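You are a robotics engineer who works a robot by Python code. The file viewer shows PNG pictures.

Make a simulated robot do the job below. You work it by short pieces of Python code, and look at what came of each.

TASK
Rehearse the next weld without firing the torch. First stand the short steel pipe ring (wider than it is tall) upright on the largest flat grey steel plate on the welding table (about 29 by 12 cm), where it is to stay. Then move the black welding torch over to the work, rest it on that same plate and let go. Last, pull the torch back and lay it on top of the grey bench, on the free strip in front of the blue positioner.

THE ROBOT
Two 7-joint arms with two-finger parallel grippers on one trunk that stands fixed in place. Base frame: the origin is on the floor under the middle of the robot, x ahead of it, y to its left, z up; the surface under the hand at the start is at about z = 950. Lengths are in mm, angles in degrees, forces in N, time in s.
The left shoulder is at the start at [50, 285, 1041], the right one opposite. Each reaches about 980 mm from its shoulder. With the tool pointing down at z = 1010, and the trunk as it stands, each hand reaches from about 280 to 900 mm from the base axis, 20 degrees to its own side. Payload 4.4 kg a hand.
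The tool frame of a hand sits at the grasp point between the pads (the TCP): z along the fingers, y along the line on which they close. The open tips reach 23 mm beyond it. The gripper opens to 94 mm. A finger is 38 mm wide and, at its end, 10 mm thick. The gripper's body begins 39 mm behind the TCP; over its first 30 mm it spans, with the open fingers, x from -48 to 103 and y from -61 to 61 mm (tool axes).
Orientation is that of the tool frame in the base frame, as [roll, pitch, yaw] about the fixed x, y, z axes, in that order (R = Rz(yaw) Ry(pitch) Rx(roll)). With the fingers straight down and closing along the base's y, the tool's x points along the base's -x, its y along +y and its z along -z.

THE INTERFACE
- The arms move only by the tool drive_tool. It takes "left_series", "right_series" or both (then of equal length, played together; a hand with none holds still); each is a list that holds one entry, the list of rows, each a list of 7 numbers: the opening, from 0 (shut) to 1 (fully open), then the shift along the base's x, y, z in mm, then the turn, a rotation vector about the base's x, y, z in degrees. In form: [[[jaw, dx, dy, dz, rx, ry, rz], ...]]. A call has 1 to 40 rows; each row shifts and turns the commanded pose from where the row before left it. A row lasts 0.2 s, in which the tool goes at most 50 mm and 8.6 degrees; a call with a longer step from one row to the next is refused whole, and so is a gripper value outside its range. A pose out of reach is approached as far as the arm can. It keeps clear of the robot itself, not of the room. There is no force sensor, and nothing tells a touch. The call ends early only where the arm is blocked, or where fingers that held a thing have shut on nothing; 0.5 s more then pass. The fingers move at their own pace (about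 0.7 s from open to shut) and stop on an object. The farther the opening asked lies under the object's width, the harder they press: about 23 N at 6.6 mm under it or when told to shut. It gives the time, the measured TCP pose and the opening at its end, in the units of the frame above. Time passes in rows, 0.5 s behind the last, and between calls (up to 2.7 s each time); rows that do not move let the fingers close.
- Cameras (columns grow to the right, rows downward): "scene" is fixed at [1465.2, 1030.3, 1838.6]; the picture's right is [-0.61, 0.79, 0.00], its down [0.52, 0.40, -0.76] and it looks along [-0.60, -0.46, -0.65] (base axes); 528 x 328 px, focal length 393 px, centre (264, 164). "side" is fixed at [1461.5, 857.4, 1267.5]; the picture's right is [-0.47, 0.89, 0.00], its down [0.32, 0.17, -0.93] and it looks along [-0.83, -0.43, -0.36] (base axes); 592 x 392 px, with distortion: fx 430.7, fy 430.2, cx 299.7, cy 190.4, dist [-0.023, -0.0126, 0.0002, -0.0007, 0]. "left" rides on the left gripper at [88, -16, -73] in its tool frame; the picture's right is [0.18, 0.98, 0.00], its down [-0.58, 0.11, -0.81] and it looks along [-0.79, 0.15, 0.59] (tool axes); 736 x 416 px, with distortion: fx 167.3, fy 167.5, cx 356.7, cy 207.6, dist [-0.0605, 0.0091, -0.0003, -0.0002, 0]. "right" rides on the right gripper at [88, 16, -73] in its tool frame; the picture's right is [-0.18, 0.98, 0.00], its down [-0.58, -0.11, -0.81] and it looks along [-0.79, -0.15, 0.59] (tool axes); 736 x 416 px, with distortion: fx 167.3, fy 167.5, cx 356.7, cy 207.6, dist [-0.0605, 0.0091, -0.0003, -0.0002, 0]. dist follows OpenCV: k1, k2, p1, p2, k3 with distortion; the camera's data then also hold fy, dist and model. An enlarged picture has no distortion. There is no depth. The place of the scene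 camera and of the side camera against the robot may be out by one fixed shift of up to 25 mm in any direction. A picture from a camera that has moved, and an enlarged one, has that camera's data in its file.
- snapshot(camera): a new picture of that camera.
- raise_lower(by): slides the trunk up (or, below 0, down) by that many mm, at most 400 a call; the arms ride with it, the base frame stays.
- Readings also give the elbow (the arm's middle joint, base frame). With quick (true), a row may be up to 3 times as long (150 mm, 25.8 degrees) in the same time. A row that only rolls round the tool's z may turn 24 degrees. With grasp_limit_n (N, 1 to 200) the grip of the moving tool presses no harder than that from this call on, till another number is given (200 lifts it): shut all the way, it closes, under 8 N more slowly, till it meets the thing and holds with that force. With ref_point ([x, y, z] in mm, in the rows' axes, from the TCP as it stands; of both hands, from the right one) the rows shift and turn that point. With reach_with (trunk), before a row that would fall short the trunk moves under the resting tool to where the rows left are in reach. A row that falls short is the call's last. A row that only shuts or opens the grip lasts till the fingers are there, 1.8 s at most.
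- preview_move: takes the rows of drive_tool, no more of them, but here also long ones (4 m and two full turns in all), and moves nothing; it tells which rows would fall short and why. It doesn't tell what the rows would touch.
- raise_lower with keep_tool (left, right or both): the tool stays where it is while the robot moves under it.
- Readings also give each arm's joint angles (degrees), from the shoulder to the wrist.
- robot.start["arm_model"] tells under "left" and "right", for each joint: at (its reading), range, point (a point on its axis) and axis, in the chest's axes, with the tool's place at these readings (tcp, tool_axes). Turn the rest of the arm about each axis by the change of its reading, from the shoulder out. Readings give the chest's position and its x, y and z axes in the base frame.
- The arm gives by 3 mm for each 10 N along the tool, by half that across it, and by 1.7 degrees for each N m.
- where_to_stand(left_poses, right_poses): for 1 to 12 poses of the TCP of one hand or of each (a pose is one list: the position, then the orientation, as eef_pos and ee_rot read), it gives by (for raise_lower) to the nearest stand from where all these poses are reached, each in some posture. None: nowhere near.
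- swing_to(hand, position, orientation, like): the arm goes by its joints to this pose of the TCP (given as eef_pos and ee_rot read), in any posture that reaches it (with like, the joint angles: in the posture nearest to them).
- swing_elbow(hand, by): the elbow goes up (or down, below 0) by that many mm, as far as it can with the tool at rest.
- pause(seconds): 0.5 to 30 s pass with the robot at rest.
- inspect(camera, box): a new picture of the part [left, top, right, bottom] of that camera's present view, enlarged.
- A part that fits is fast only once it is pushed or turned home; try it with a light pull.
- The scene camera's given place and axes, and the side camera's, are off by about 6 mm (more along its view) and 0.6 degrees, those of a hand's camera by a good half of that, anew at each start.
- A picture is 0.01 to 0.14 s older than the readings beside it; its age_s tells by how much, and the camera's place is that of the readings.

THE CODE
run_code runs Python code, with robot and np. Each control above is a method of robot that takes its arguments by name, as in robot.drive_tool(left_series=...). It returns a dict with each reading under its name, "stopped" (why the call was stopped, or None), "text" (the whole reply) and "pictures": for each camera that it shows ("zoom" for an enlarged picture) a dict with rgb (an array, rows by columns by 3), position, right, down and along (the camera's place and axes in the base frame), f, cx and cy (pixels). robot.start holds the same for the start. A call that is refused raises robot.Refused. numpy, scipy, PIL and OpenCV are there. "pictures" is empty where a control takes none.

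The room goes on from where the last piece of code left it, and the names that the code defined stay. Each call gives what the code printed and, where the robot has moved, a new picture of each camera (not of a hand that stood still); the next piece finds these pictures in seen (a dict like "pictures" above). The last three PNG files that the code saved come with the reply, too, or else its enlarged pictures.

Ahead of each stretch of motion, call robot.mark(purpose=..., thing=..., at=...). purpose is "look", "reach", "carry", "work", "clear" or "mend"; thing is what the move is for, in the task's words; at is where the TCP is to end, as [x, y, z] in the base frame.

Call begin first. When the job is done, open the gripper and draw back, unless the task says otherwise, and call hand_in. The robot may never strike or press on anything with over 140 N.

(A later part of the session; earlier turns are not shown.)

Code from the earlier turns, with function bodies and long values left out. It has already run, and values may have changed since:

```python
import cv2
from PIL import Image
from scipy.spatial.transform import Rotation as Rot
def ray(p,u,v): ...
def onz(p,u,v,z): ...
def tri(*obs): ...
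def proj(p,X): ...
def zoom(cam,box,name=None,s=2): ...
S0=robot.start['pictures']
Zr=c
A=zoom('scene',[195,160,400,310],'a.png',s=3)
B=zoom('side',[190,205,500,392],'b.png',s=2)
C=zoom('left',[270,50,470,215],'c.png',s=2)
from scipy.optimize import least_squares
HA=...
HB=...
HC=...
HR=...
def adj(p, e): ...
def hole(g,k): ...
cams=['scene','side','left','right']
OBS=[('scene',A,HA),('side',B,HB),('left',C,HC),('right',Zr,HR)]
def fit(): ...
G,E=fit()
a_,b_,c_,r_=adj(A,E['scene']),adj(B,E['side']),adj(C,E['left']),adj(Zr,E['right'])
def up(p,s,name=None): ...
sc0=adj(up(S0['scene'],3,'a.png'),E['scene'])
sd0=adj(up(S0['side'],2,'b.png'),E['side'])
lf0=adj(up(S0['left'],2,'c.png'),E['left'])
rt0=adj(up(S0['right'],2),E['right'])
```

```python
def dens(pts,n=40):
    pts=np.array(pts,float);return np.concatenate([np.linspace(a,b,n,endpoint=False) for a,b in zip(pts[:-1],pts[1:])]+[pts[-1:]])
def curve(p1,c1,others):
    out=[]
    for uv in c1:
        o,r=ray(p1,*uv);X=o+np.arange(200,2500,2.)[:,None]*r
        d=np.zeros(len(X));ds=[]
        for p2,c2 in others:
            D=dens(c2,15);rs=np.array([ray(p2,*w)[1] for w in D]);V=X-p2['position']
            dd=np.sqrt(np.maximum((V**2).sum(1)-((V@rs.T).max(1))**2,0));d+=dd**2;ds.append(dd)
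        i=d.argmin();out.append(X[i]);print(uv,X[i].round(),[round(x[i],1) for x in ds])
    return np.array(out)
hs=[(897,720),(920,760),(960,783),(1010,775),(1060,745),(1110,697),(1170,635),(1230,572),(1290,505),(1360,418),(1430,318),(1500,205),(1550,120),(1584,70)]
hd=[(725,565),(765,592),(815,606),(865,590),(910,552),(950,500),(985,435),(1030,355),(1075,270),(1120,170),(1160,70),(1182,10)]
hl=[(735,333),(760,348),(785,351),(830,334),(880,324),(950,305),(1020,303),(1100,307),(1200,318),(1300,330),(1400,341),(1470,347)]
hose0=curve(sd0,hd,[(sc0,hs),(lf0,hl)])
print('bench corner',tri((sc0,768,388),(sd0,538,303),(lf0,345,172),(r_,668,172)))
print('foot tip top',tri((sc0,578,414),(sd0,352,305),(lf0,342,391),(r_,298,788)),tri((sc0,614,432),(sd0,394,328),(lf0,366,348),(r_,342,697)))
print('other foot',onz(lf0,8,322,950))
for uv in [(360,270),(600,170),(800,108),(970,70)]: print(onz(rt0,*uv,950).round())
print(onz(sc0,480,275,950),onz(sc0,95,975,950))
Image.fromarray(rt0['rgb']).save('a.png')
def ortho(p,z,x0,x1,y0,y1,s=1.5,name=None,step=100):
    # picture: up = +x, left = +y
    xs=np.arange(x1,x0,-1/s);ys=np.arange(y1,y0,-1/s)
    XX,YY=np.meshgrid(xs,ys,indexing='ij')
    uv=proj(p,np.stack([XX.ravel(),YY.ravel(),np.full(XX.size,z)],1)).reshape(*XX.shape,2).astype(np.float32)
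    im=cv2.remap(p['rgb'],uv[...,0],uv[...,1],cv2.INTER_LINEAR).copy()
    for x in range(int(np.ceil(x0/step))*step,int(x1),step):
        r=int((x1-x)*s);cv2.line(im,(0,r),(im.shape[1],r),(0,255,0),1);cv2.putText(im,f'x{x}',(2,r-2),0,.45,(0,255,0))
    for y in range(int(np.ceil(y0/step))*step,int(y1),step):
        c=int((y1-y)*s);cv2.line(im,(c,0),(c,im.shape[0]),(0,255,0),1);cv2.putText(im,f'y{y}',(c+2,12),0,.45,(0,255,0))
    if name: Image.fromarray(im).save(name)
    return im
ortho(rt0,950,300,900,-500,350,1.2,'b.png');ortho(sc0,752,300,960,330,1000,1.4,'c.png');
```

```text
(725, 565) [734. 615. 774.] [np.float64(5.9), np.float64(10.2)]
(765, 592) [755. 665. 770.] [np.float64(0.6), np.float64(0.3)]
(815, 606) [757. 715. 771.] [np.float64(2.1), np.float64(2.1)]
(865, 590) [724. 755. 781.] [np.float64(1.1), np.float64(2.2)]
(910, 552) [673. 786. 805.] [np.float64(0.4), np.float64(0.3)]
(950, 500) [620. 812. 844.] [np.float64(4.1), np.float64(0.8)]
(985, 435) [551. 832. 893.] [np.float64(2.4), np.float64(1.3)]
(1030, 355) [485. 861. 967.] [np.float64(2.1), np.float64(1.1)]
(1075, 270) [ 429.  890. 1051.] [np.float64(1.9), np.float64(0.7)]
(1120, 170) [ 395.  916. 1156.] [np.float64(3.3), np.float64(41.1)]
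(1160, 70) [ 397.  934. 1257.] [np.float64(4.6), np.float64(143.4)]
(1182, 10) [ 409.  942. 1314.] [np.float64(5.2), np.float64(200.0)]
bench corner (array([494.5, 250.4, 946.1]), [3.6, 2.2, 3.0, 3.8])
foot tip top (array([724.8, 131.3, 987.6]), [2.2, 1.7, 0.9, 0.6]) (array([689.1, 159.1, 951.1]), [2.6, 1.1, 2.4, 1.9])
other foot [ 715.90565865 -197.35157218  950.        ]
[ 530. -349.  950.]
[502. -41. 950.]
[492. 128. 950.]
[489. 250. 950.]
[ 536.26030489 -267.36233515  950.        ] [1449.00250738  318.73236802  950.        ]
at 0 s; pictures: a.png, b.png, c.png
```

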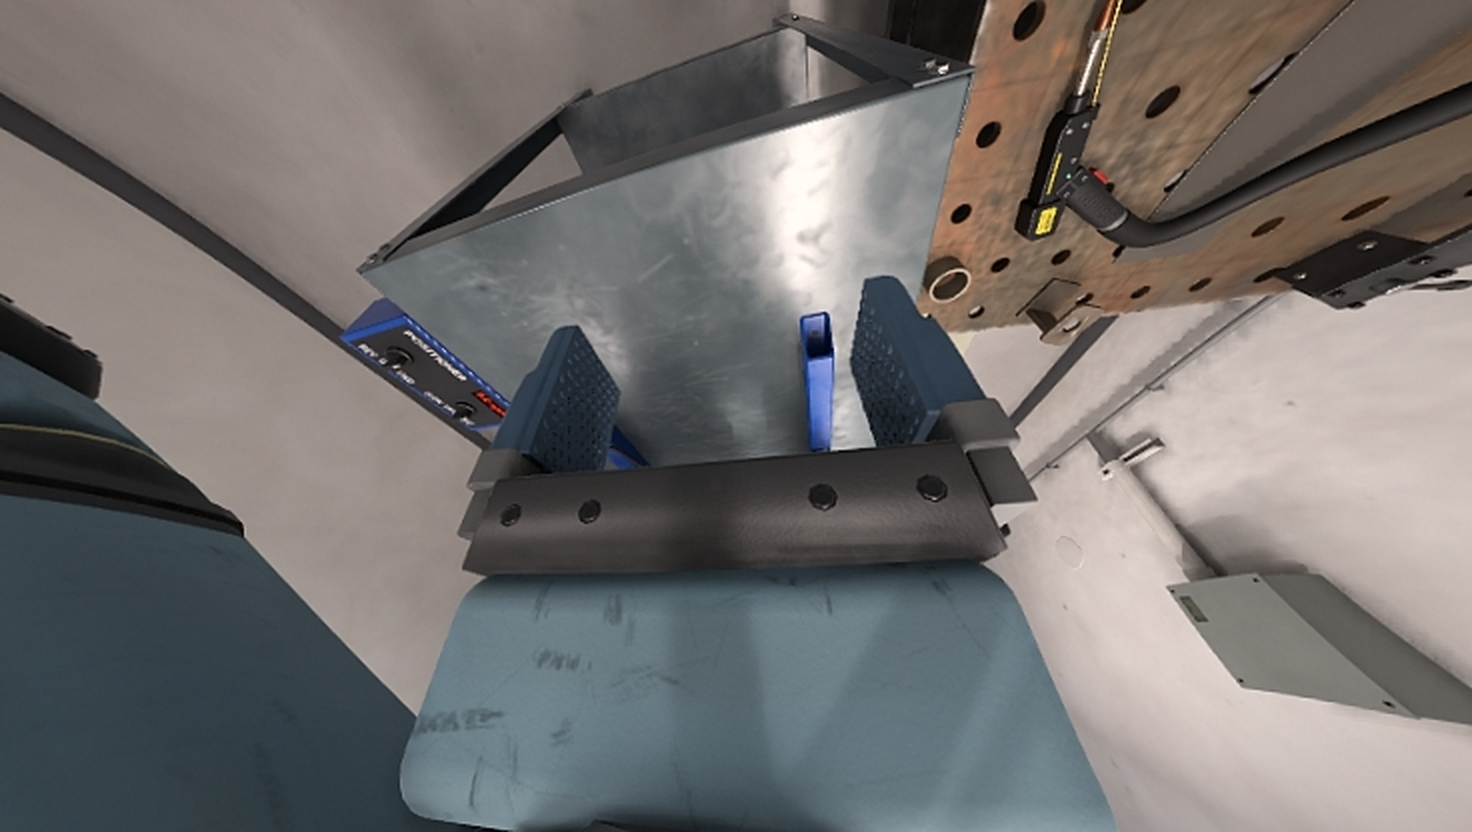

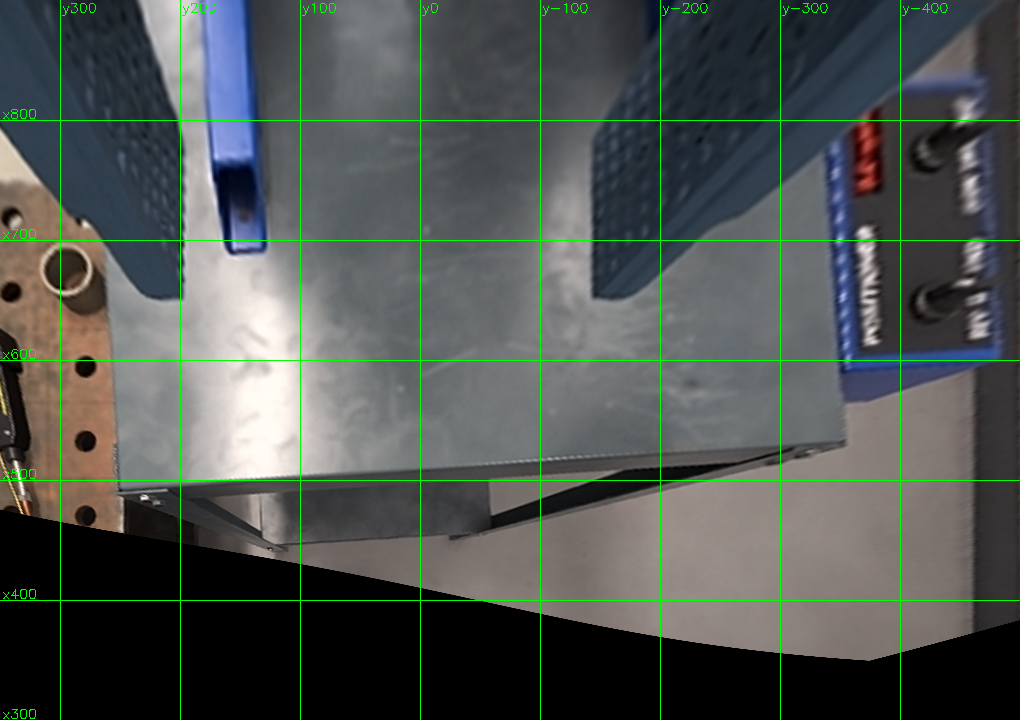

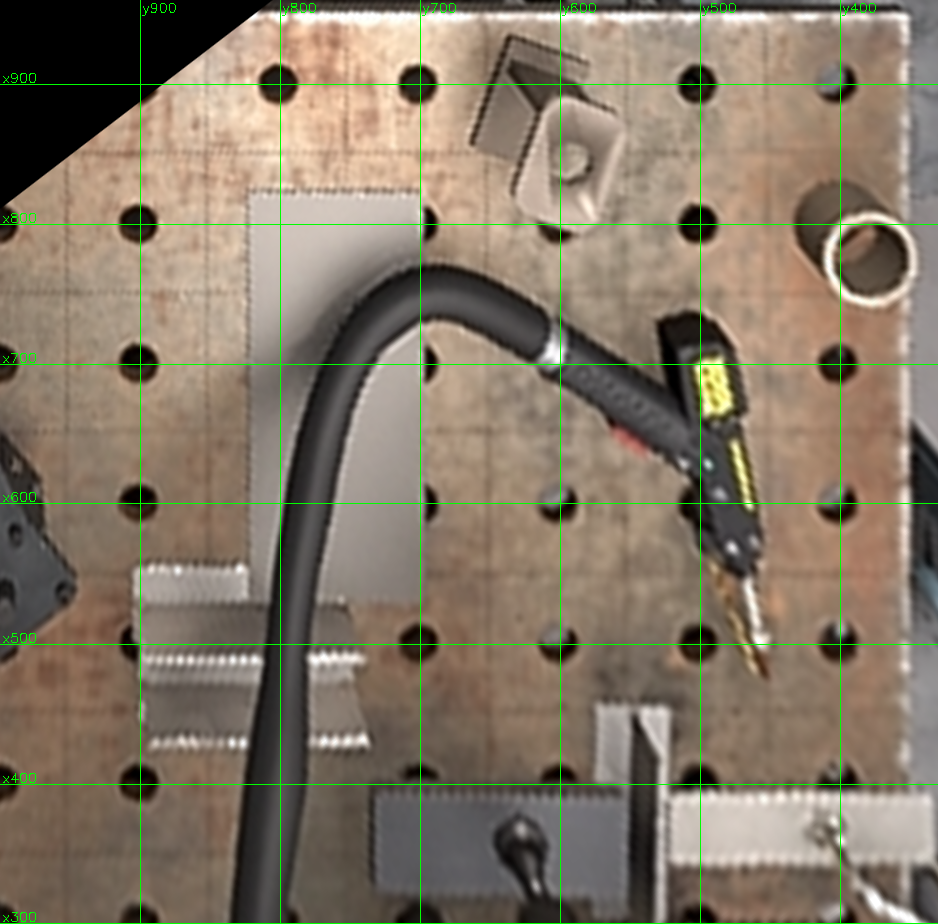

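```python
hose_up=curve(sd0,hd[-4:],[(sc0,hs)])
g1=adj(zoom('side',[330,0,440,95],'a.png',s=2),E['side'])
g2=adj(zoom('scene',[295,38,375,120],'b.png',s=2),E['scene'])
print('T2 web top ends',tri((a_,1221,391),(b_,988,205),(c_,1037,373)),tri((a_,1491,531),(c_,1278,423)))
print('T1 web top ends',tri((a_,1260,325),(b_,996,167),(c_,1093,256)),tri((a_,1526,455),(c_,1361,314)))
print('T2 base',onz(c_,1040,290,752),onz(c_,1012,344,752),onz(c_,1214,426,752))
print('fixture corner',tri((sc0,1243,772),(sd0,1110,538)))
print('clamp top',tri((sc0,1072,472),(sd0,841,340),(lf0,886,56)))
g3=adj(zoom('side',[295,215,385,290],'c.png',s=2),E['side'])
```

```text
(1075, 270) [ 380.  892. 1041.] [np.float64(0.1)]
(1120, 170) [ 343.  919. 1150.] [np.float64(0.3)]
(1160, 70) [1063.  884. 1268.] [np.float64(0.3)]
(1182, 10) [1082.  886. 1289.] [np.float64(0.5)]
T2 web top ends (array([529.8, 754.5, 796.4]), [0.5, 0.5, 0.2]) (array([530.3, 907.5, 794.8]), [0.1, 0.1])
T1 web top ends (array([473.9, 750.1, 796.4]), [0.3, 0.2, 0.1]) (array([472. , 902.6, 795.7]), [0.1, 0.1])
T2 base [505.39657282 754.94376719 752.        ] [534.23728278 754.81611764 752.        ] [555.62397284 907.26388816 752.        ]
fixture corner (array([603.6, 961.2, 830.9]), [0.4, 0.4])
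clamp top (array([367.5, 633.8, 914.2]), [5.2, 2.5, 3.1])
at 0 s; pictures: a.png, b.png, c.png
```

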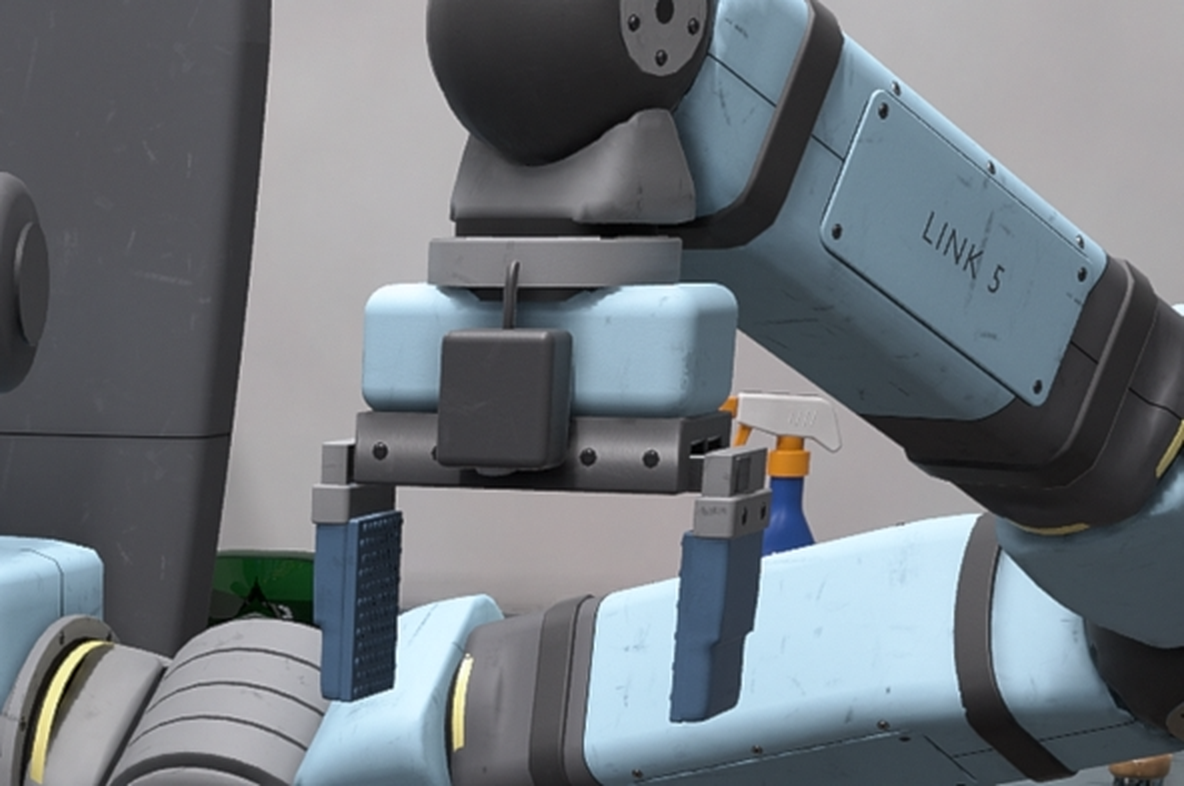

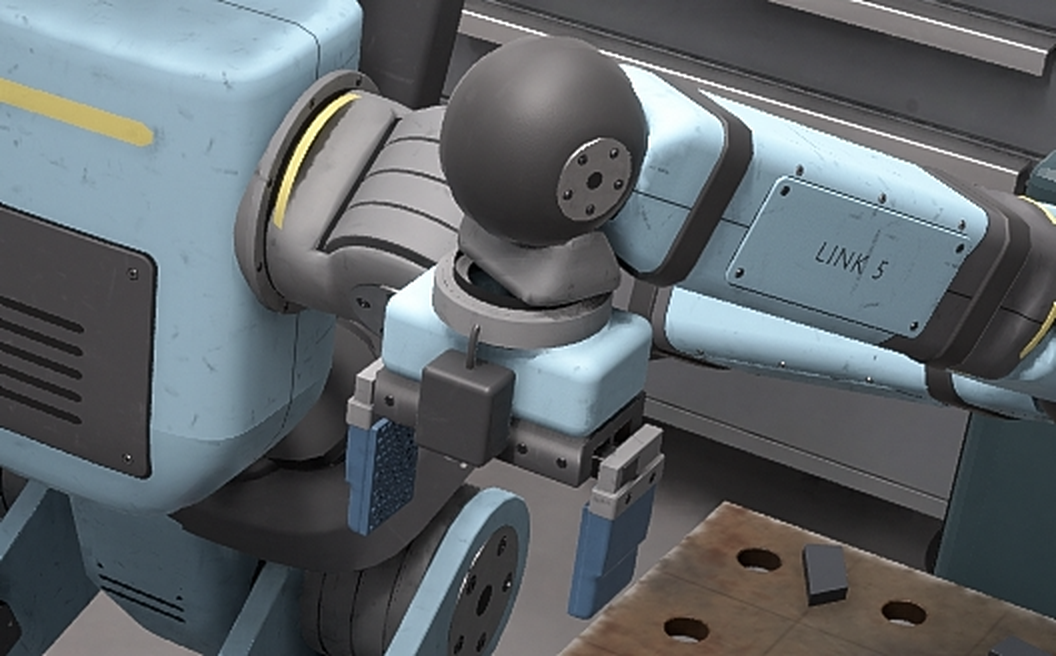

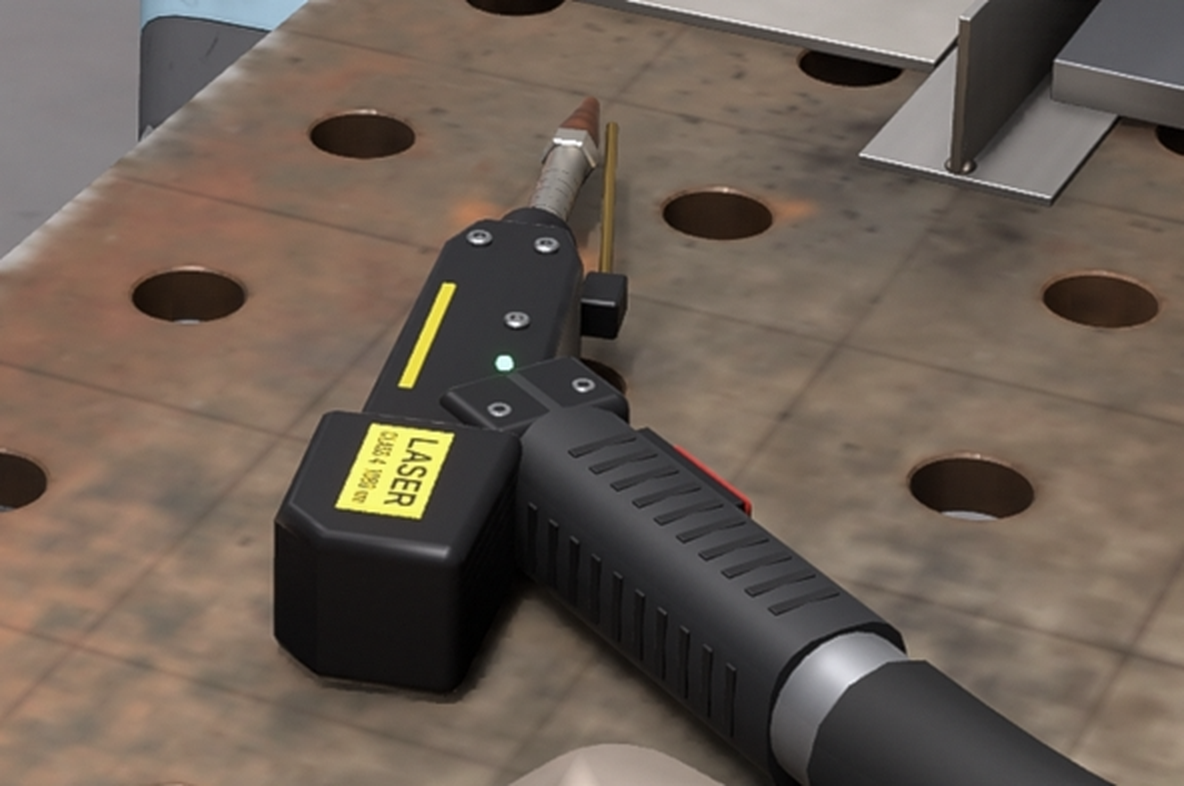

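```python
print('finger corners (expect 474/436, 483.6, 1137.4)',tri((g1,352,701),(g2,366,534)),tri((g1,392,691),(g2,411,491)))
# ring size
for P,u0,u1,v in ((a_,342,461,399),(b_,205,318,284)):
    print('ring dia',np.linalg.norm(onz(P,u0,v,787.5)-onz(P,u1,v,787.5)))
R0=Rot.from_euler('xyz',[180,0,180],degrees=True)
def ori(yaw,tilt=0,side=0):
    # yaw about vertical; tilt: fingers lean forward about the closing axis; side: fingers lean to the left
    return Rot.from_euler('z',yaw,degrees=True)*Rot.from_euler('x',side,degrees=True)*Rot.from_euler('y',-tilt,degrees=True)*R0
def boxes(gap):
    h=gap/2
    return {'f+':([-19,h,-3],[19,h+10,23]),'f-':([-19,-h-10,-3],[19,-h,23]),'F+':([-19,h,-55],[19,h+15,-3]),'F-':([-19,-h-15,-55],[19,-h,-3]),
     'rail':([-24,-54,-64],[24,54,-39]),'body':([-34,-56,-102],[34,56,-62]),'box':([-50,-18,-92],[-30,18,-48]),'cam':([30,-45,-100],[103,15,-45]),'wrist':([-45,-45,-207],[45,45,-100])}
def clear(pos,R,gap,pts,rad=0):
    L=R.inv().apply(np.array(pts,float)-pos);best=(1e9,None)
    for n,(lo,hi) in boxes(gap).items():
        d=np.linalg.norm(np.maximum(np.maximum(np.array(lo)-L,L-np.array(hi)),0),axis=1).min()-rad
        if d<best[0]:best=(round(float(d),1),n)
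    return best
H=dens(hose0[:10],20)
web=np.array([[x,y,z] for x in(529,531,473) for y in np.arange(752,908,4.) for z in np.arange(752,798,4.)])
for pos in ([585,742,780],[592,742,780]):
  for tilt in (0,10,15):
    print(pos,tilt,[(yaw,clear(np.array(pos),ori(yaw,tilt),76,H,17),clear(np.array(pos),ori(yaw,tilt),76,web)[0]) for yaw in (20,35,50,65)])
def pose(p,R): return list(map(float,p))+list(map(float,R.as_euler('xyz',degrees=True)))
for ps in ([pose([798,402,779],ori(10,0))],[pose([798,402,779],ori(10,12))],[pose([590,742,783],ori(45,12))],[pose([622,495,777],ori(13,0))],[pose([690,730,781],ori(23,0))],[pose([600,60,979],ori(70,0))]):
    print(np.round(ps),robot.where_to_stand(left_poses=ps)['text'])
```

```text
finger corners (expect 474/436, 483.6, 1137.4) (array([ 470.5,  484.3, 1137. ]), [0.3, 0.3]) (array([ 426.3,  480.3, 1134.8]), [0.7, 0.7])
ring dia 64.46611970132172
ring dia 64.31241115015001
[585, 742, 780] 0 [(20, (-4.9, 'body'), 18.1), (35, (-1.3, 'body'), 8.2), (50, (3.2, 'wrist'), 1.9), (65, (8.2, 'box'), 0.2)]
[585, 742, 780] 10 [(20, (3.4, 'body'), 14.9), (35, (11.0, 'body'), 5.5), (50, (17.8, 'box'), 0.0), (65, (20.4, 'box'), 0.2)]
[585, 742, 780] 15 [(20, (7.9, 'body'), 13.0), (35, (17.2, 'body'), 3.9), (50, (22.4, 'box'), 0.0), (65, (25.5, 'box'), 0.2)]
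[592, 742, 780] 0 [(20, (-6.8, 'body'), 25.1), (35, (-3.2, 'body'), 15.1), (50, (3.6, 'wrist'), 8.3), (65, (6.2, 'box'), 6.5)]
[592, 742, 780] 10 [(20, (0.9, 'body'), 21.8), (35, (8.4, 'body'), 12.4), (50, (15.2, 'box'), 6.2), (65, (17.4, 'box'), 6.5)]
[592, 742, 780] 15 [(20, (5.2, 'body'), 19.2), (35, (14.3, 'body'), 10.7), (50, (19.4, 'box'), 5.2), (65, (22.5, 'box'), 6.5)]
[[ 798.  402.  779. -180.    0. -170.]] by: 0.0
[[ 798.  402.  779. -180.   12. -170.]] by: -100.0
[[ 590.  742.  783.  180.   12. -135.]] by: -100.0
[[ 622.  495.  777.  180.    0. -167.]] by: 0.0
[[ 690.  730.  781. -180.    0. -157.]] by: -100.0
[[ 600.   60.  979. -180.    0. -110.]] by: 0.0
at 0 s; pictures: scene, side
```

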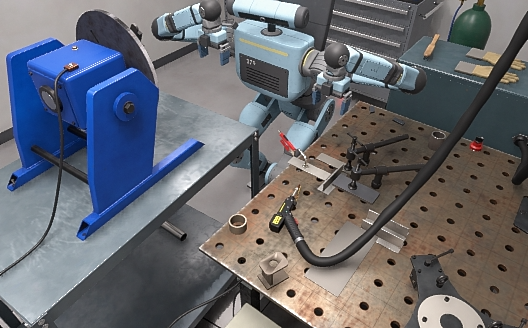

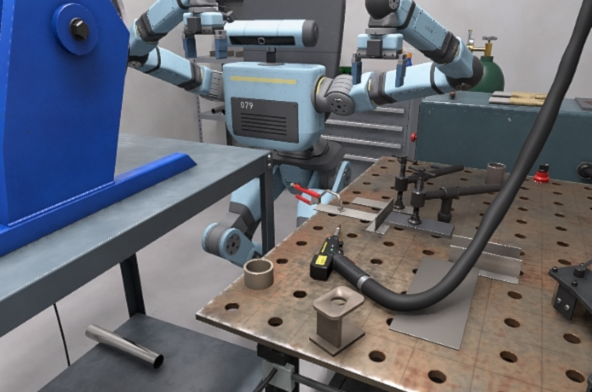

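```python
from scipy.interpolate import PchipInterpolator
ST=dict(robot.start)
CMD={h:[np.array(ST[h+'_eef_pos'],float),Rot.from_euler('xyz',ST[h+'_ee_rot'],degrees=True),1.0] for h in('left','right')}
def path(wps,hand='left',start=None,v=40,v0=12,v1=8,acc=12,w=7,n=None):
    """wps: (pos,R,jaw); smooth curve through them, eased in and out"""
    p0,Ra,j0=start or CMD[hand]
    P=np.array([p0]+[x[0] for x in wps],float)
    RV=np.array([np.zeros(3)]+[(x[1]*Ra.inv()).as_rotvec(degrees=True) for x in wps])
    J=np.array([j0]+[x[2] for x in wps])
    d=np.maximum(np.linalg.norm(np.diff(P,axis=0),axis=1),np.linalg.norm(np.diff(RV,axis=0),axis=1)*v/w)
    s=np.r_[0,np.cumsum(np.maximum(d,1e-3))]
    f=PchipInterpolator(s,np.c_[P,RV,J]);u=np.linspace(0,s[-1],2000);F=f(u)
    ds=np.maximum(np.linalg.norm(np.diff(F[:,:3],axis=0),axis=1),np.linalg.norm(np.diff(F[:,3:6],axis=0),axis=1)*v/w)+1e-9
    L=np.r_[0,np.cumsum(ds)]
    vel=np.minimum(v,np.minimum(np.sqrt(v0**2+2*acc*L),np.sqrt(v1**2+2*acc*0.6*(L[-1]-L))))
    T=np.r_[0,np.cumsum(ds/vel[1:])];N=n or int(np.ceil(T[-1]))
    Q=f(np.interp(np.linspace(0,T[-1],N+1),T,u))
    rows=[];poses=[]
    for a,b in zip(Q[:-1],Q[1:]):
        ra,rb=Rot.from_rotvec(a[3:6],degrees=True),Rot.from_rotvec(b[3:6],degrees=True)
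        rows.append([float(np.clip(b[6],0,1))]+list(map(float,b[:3]-a[:3]))+list(map(float,(rb*ra.inv()).as_rotvec(degrees=True))))
        poses.append([b[:3].copy(),rb*Ra,float(np.clip(b[6],0,1))])
    return rows,poses
def show(r):
    ST.update(r);print(r['text'])
def drive(rows=None,rrows=None,**kw):
    a={}
    if rows is not None:a['left_series']=[rows]
    if rrows is not None:a['right_series']=[rrows]
    r=robot.drive_tool(**a,**kw);show(r)
    for h,rw in(('left',rows),('right',rrows)):
        if rw is None: continue
        for x in rw:
            CMD[h]=[CMD[h][0]+np.array(x[1:4]),Rot.from_rotvec(x[4:7],degrees=True)*CMD[h][1],x[0]]
        print(h,'aim',CMD[h][0].round(1),'off',(np.array(r[h+'_eef_pos'])-CMD[h][0]).round(1),(Rot.from_euler('xyz',r[h+'_ee_rot'],degrees=True)*CMD[h][1].inv()).as_rotvec(degrees=True).round(1))
    return r
Rg=ori(10,12);Rp=ori(40,12)
r1,p1=path([([740,420,930],Rg,1),([785,400,845],Rg,1),([798,402,780],Rg,1)])
print(len(r1),robot.preview_move(left_series=[r1])['text'])
r2,p2=path([([790,410,840],Rg,.6),([670,580,890],ori(25,12),.6),([585,730,830],Rp,.6),([592,742,784],Rp,.6)],start=p1[-1])
print(len(r2),robot.preview_move(left_series=[r1+r2])['text'])
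im=[]
for P in (a_,b_,c_,r_):
    o=ortho(P,787.5,750,850,352,452,4,step=1000)
    for rr in (30,32): cv2.circle(o,(int((452-402.4)*4),int((850-798)*4)),rr*4,(255,0,0),1)
    im.append(o)
Image.fromarray(np.concatenate(im,1)).save('a.png')
```

```text
17 every row is in reach
16 every row is in reach
at 0 s; pictures: scene, side, a.png
```

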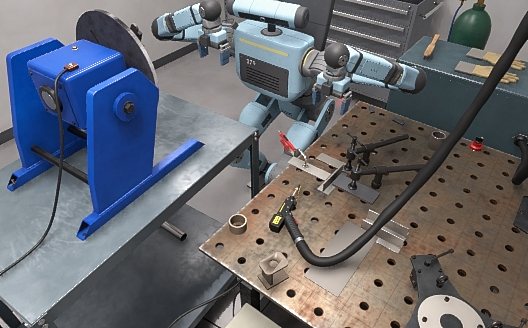

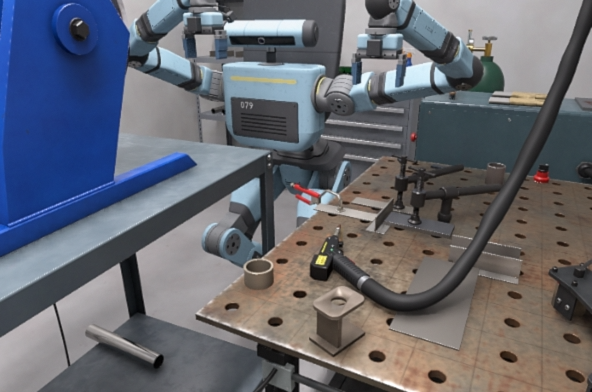

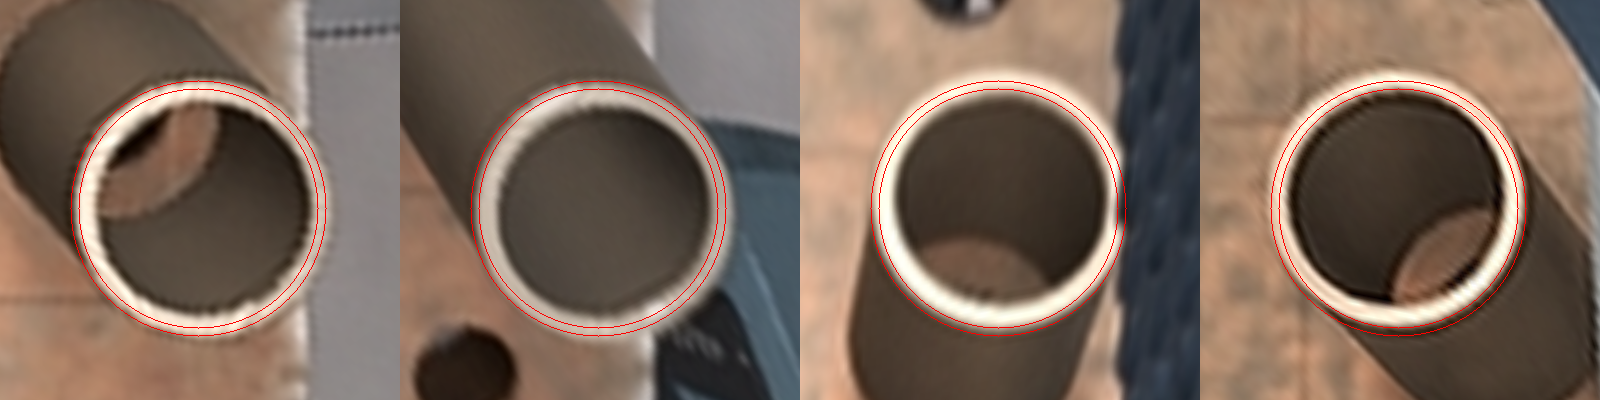

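```python
def longrows(wps,start):
    rows=[];p,R,_=start
    for q,S,j in wps:
        q=np.array(q,float);rows.append([j]+list(map(float,q-p))+list(map(float,(S*R.inv()).as_rotvec(degrees=True))));p,R=q,S
    return rows
allw=[([785,400,845],Rg,1),([798,402,780],Rg,1),([670,580,890],ori(25,12),.6),([592,742,784],Rp,.6),([590,680,880],ori(30,5),.6),([622,495,777],ori(13,0),.6),([650,600,880],ori(18,0),.6),([700,735,781],ori(23,0),.6),([640,560,1050],ori(40,0),.6)]
print(robot.preview_move(left_series=[longrows(allw,CMD['left'])])['text'])
robot.mark(purpose='reach',thing='short steel pipe ring',at=[798,402,780])
r1,p1=path([([735,420,950],Rg,1),([786,400,840],Rg,1)],v=45)
r=drive(r1)
```

```text
every row is in reach
t: 3.5
left_eef_pos: [786.2, 400.2, 839.7]
left_ee_rot: [-180.0, 12.1, -170.0]
left_finger_gap: 94.1
left_joint angles: [102.3, 37.1, -120.7, 65.0, 102.1, -63.7, 35.1]
left_elbow: [390.5, 526.1, 1103.9]
right_eef_pos: [507.5, 61.9, 1212.1]
right_ee_rot: [-180.0, 0.0, 179.9]
right_finger_gap: 94.0
right_joint angles: [111.1, 3.6, -68.8, 77.7, -72.3, 115.2, -97.8]
right_elbow: [440.0, -292.1, 1198.1]
left joints allow a turn about the tool's z of: [200.0, -140.0]
trunk travel left (down, up): [-120.0, 443.0]
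chest position: [0.3, 0.4, 1041.0]
chest axes: [[1.0, 0.0, 0.0], [0.0, 1.0, 0.0], [0.0, 0.0, 1.0]]
left aim [786. 400. 840.] off [ 0.2  0.2 -0.3] [ 0.  -0.1 -0. ]
at 4 s; pictures: scene, left, side
```

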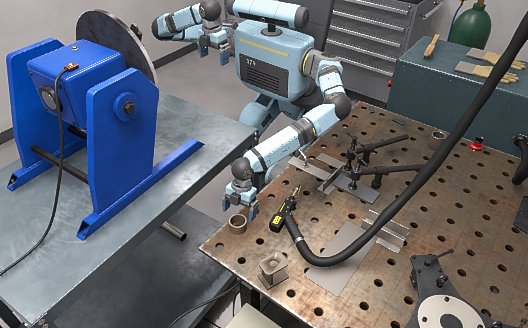

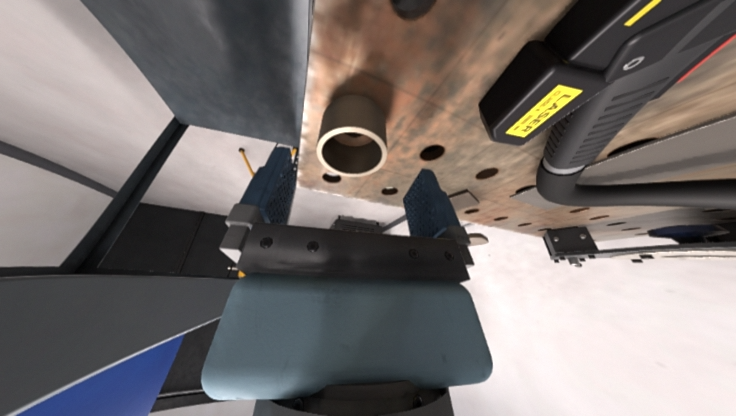

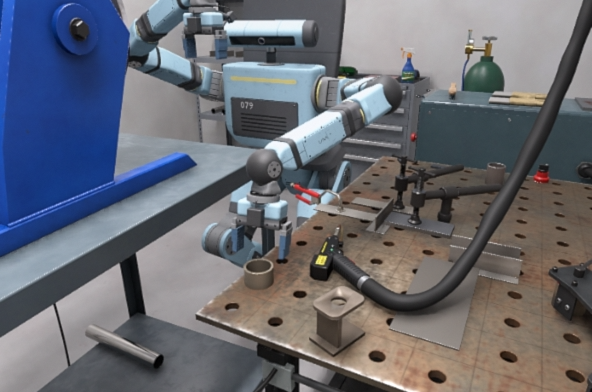

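```python
L1raw=zoom('left',[270,0,620,230],'a.png',s=2)
L1=adj(L1raw,E['left'])
print(proj(L1,[hole(G,k) for k in [(2,0),(1,1),(1,2),(0,0),(0,1)]]).round())
o=ortho(L1,789,750,850,352,452,6,step=1000)
cv2.circle(o,(int((452-401.5)*6),int((850-798.5)*6)),31*6,(255,0,0),1)
Image.fromarray(o).save('b.png')
```

```text
[[630. -46.]
 [664. 570.]
 [855. 636.]
 [330. 653.]
 [520. 697.]]
at 4 s; pictures: a.png, b.png
```

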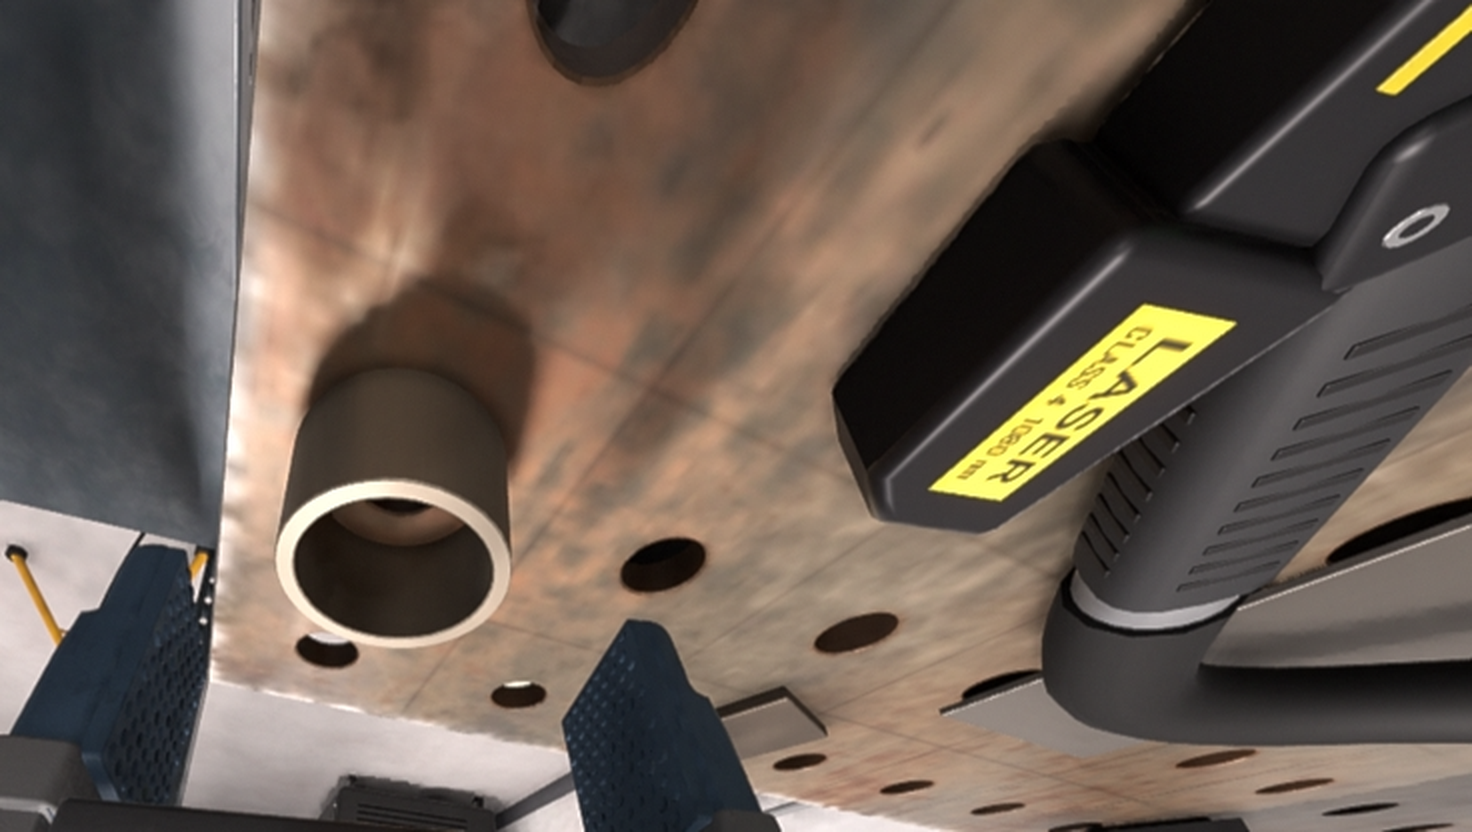

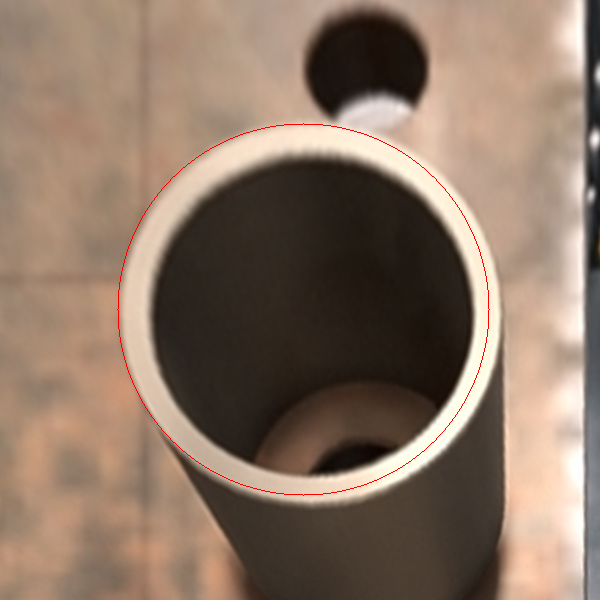

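```python
OBS.append(('left',L1raw,{(1,1):(663,565),(1,2):(857,634),(0,0):(327,650),(0,1):(519,695)}))
G,E=fit()
a_,b_,c_,r_,L1=adj(A,E['scene']),adj(B,E['side']),adj(C,E['left']),adj(Zr,E['right']),adj(L1raw,E['left'])
rc,_=tri((a_,401,399),(b_,261,284),(c_,410,637),(r_,598,636));print(rc,_)
rows,ps=path([([rc[0],rc[1]-.5,G[2]+31.5],Rg,1)],v=25)
r=drive(rows+[[0,0,0,0,0,0,0]])
```

```text
grid [ 8.9820e+02  3.9993e+02  7.4688e+02 -9.0000e-02] +- [1.53 1.64 1.51 0.1 ] rms 0.43742547739335574
scene [ -4.8   -3.55 -17.09  -0.15   0.24   0.08]
side [-9.57 -4.16 -4.39 -0.15  0.17  0.21]
left [ 1.63 -1.13 -3.57  0.34  0.    0.08]
right [-1.98 -1.27  4.84 -0.22 -0.68 -0.27]
[797.4 400.3 785.9] [0.1, 0.6, 0.9, 0.5]
t: 5.7
left_eef_pos: [798.4, 399.6, 779.3]
left_ee_rot: [179.9, 12.1, -170.0]
left_finger_gap: 63.0
left_joint angles: [96.6, 34.5, -121.0, 60.1, 102.0, -59.4, 33.7]
left_elbow: [403.7, 510.4, 1070.0]
right_eef_pos: [507.4, 61.9, 1212.1]
right_ee_rot: [-180.0, 0.0, 179.9]
right_finger_gap: 94.0
right_joint angles: [111.1, 3.5, -68.8, 77.7, -72.3, 115.2, -97.9]
right_elbow: [439.3, -293.9, 1199.0]
left joints allow a turn about the tool's z of: [200.0, -140.0]
trunk travel left (down, up): [-120.0, 443.0]
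chest position: [-1.4, -0.8, 1040.6]
chest axes: [[1.0, 0.0, 0.0], [0.0, 1.0, 0.0], [0.0, 0.0, 1.0]]
left aim [797.4 399.8 778.4] off [ 1.  -0.2  0.9] [ 0.1 -0.1  0. ]
at 6 s; pictures: scene, left, side
```

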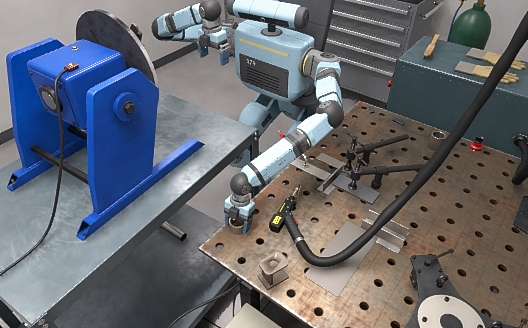

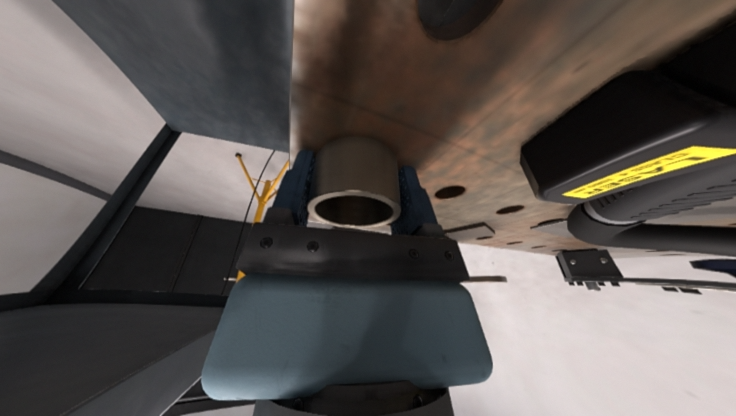

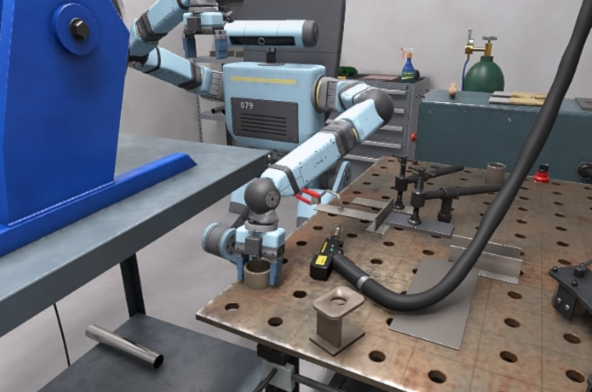

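```python
dcal=np.array([-.7,-2.3,-1.6]);H=H+dcal;web=web+dcal
print('plate',tri((a_,835,762),(b_,756,521),(c_,777,679),(r_,971,576)),tri((a_,1055,898),(b_,1024,602)),tri((a_,1118,400),(b_,891,247),(c_,926,328)))
Rp=ori(42,12)
rows,ps=path([([790,406,835],Rg,0),([690,540,872],ori(24,12),0),([596,700,835],Rp,0),([591,740,798],Rp,0)],v=42)
print([(clear(p,R,64,H,17)[0],clear(p,R,64,web)[0]) for p,R,_ in ps[-6:]])
print(clear(np.array([591,740,783]),Rp,76,H,17),clear(np.array([591,740,783]),Rp,76,web))
t=robot.preview_move(left_series=[rows])['text'];print(t)
if min(clear(p,R,64,H,17)[0] for p,R,_ in ps)>5 and 'every row' in t:
    robot.mark(purpose='carry',thing='short steel pipe ring',at=[591,740,783])
    r=drive(rows)
```

```text
plate (array([823. , 698.8, 749.6]), [0.7, 1.0, 0.6, 0.5]) (array([824.5, 822.2, 752.9]), [0.2, 0.2]) (array([534.1, 699.3, 753.7]), [0.5, 0.5, 0.6])
[(79.4, 101.1), (72.6, 65.8), (51.6, 38.4), (31.3, 24.2), (18.1, 18.6), (11.9, 15.2)]
(14.7, 'body') (9.0, 'F+')
every row is in reach
t: 9.2
left_eef_pos: [589.9, 739.2, 799.4]
left_ee_rot: [-179.8, 11.9, -138.0]
left_finger_gap: 63.0
left_joint angles: [102.5, 74.3, -118.9, 74.3, 89.8, -65.6, 42.9]
left_elbow: [176.8, 687.0, 1062.8]
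right_eef_pos: [507.6, 62.2, 1212.0]
right_ee_rot: [-180.0, 0.0, 179.9]
right_finger_gap: 94.0
right_joint angles: [111.0, 3.6, -68.9, 77.9, -72.4, 115.1, -97.8]
right_elbow: [442.5, -292.2, 1197.3]
left joints allow a turn about the tool's z of: [210.0, -130.0]
trunk travel left (down, up): [-120.0, 443.0]
chest position: [-0.3, 0.2, 1041.5]
chest axes: [[1.0, 0.0, -0.0002], [0.0, 1.0, -0.0003], [0.0002, 0.0003, 1.0]]
left aim [591. 740. 798.] off [-1.1 -0.8  1.4] [-0.2 -0.1 -0. ]
at 9 s; pictures: scene, left, side
```

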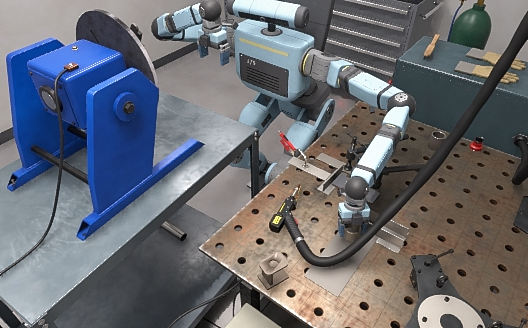

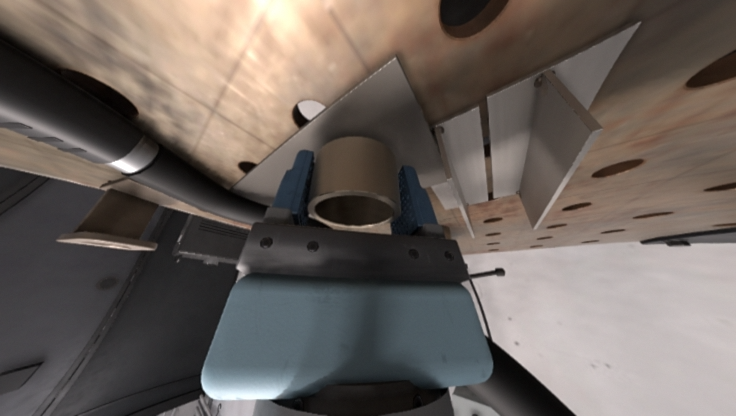

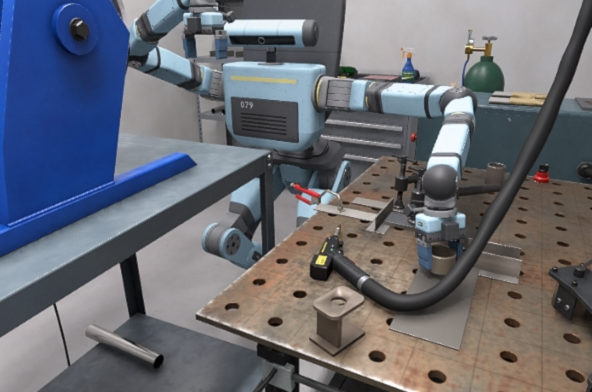

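```python
L2=adj(zoom('left',[210,20,560,240],'a.png',s=2),E['left'])
D2=adj(zoom('side',[390,200,530,310],'b.png',s=2),E['side'])
print(proj(L2,[[534.1,699.3,753.7],[823,698.8,749.6],hole(G,(3,3))]).round())
```

```text
[[773. 179.]
 [130. 691.]
 [476. 407.]]
at 9 s; pictures: a.png, b.png
```

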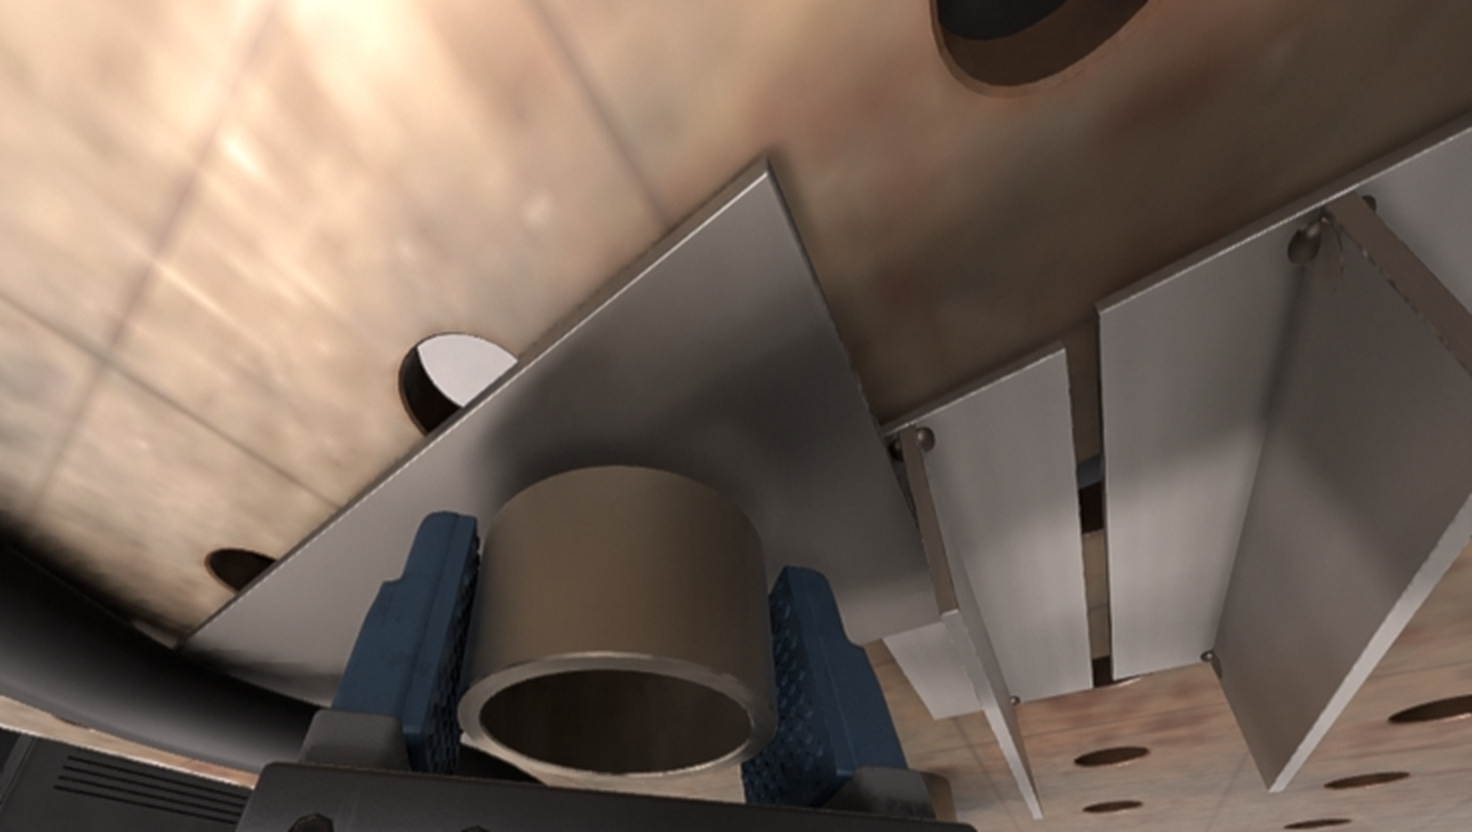

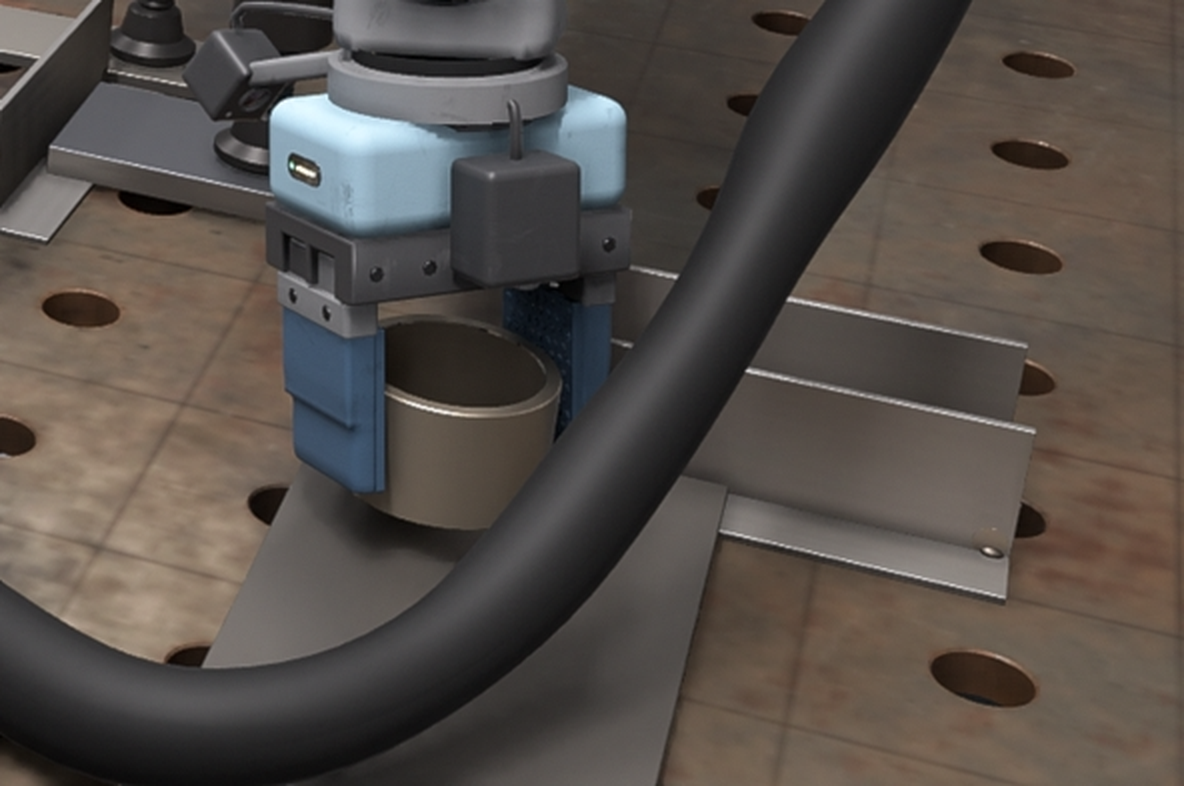

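```python
rows,ps=path([([591,741,783],Rp,0)],v=8,v0=6,v1=3)
r=drive(rows)
robot.mark(purpose='clear',thing='short steel pipe ring',at=[581,732,845])
r=drive([[0.82,0,0,0,0,0,0]])
im=[ortho(P,781.5,470,770,430,660,3,step=50) for P in (a_,c_)]
Image.fromarray(np.concatenate(im,1)).save('a.png')
D3=adj(zoom('side',[390,200,530,310],'b.png',s=2),E['side'])
```

```text
t: 10.1
left_eef_pos: [591.6, 739.9, 787.1]
left_ee_rot: [-179.9, 11.9, -138.0]
left_finger_gap: 63.0
left_joint angles: [103.2, 73.3, -122.3, 73.4, 91.3, -63.4, 42.7]
left_elbow: [188.1, 680.7, 1066.6]
right_eef_pos: [507.1, 61.6, 1212.4]
right_ee_rot: [-180.0, 0.0, 179.9]
right_finger_gap: 94.0
right_joint angles: [111.0, 3.6, -68.9, 77.9, -72.3, 115.1, -97.8]
right_elbow: [442.5, -292.2, 1197.3]
left joints allow a turn about the tool's z of: [210.0, -130.0]
trunk travel left (down, up): [-120.0, 443.0]
chest position: [-0.7, -0.3, 1041.0]
chest axes: [[1.0, 0.0, 0.0003], [0.0, 1.0, 0.0004], [-0.0003, -0.0004, 1.0]]
left aim [591. 741. 783.] off [ 0.6 -1.1  4.1] [-0.1  0.  -0. ]
t: 10.8
left_eef_pos: [590.2, 740.0, 784.7]
left_ee_rot: [179.9, 11.8, -138.0]
left_finger_gap: 76.8
left_joint angles: [103.0, 73.3, -122.3, 73.3, 91.2, -63.3, 42.7]
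left_elbow: [187.6, 682.3, 1063.2]
right_eef_pos: [507.4, 61.8, 1212.2]
right_ee_rot: [-180.0, 0.0, 179.9]
right_finger_gap: 94.0
right_joint angles: [111.0, 3.6, -68.9, 77.9, -72.3, 115.1, -97.8]
right_elbow: [442.5, -292.2, 1197.3]
left joints allow a turn about the tool's z of: [210.0, -130.0]
trunk travel left (down, up): [-120.0, 443.0]
chest position: [1.5, -0.5, 1041.0]
chest axes: [[1.0, 0.0, 0.0001], [0.0, 1.0, 0.0002], [-0.0001, -0.0002, 1.0]]
left aim [591. 741. 783.] off [-0.8 -1.   1.7] [-0.1  0.2  0. ]
at 11 s; pictures: scene, left, side, a.png, b.png
```

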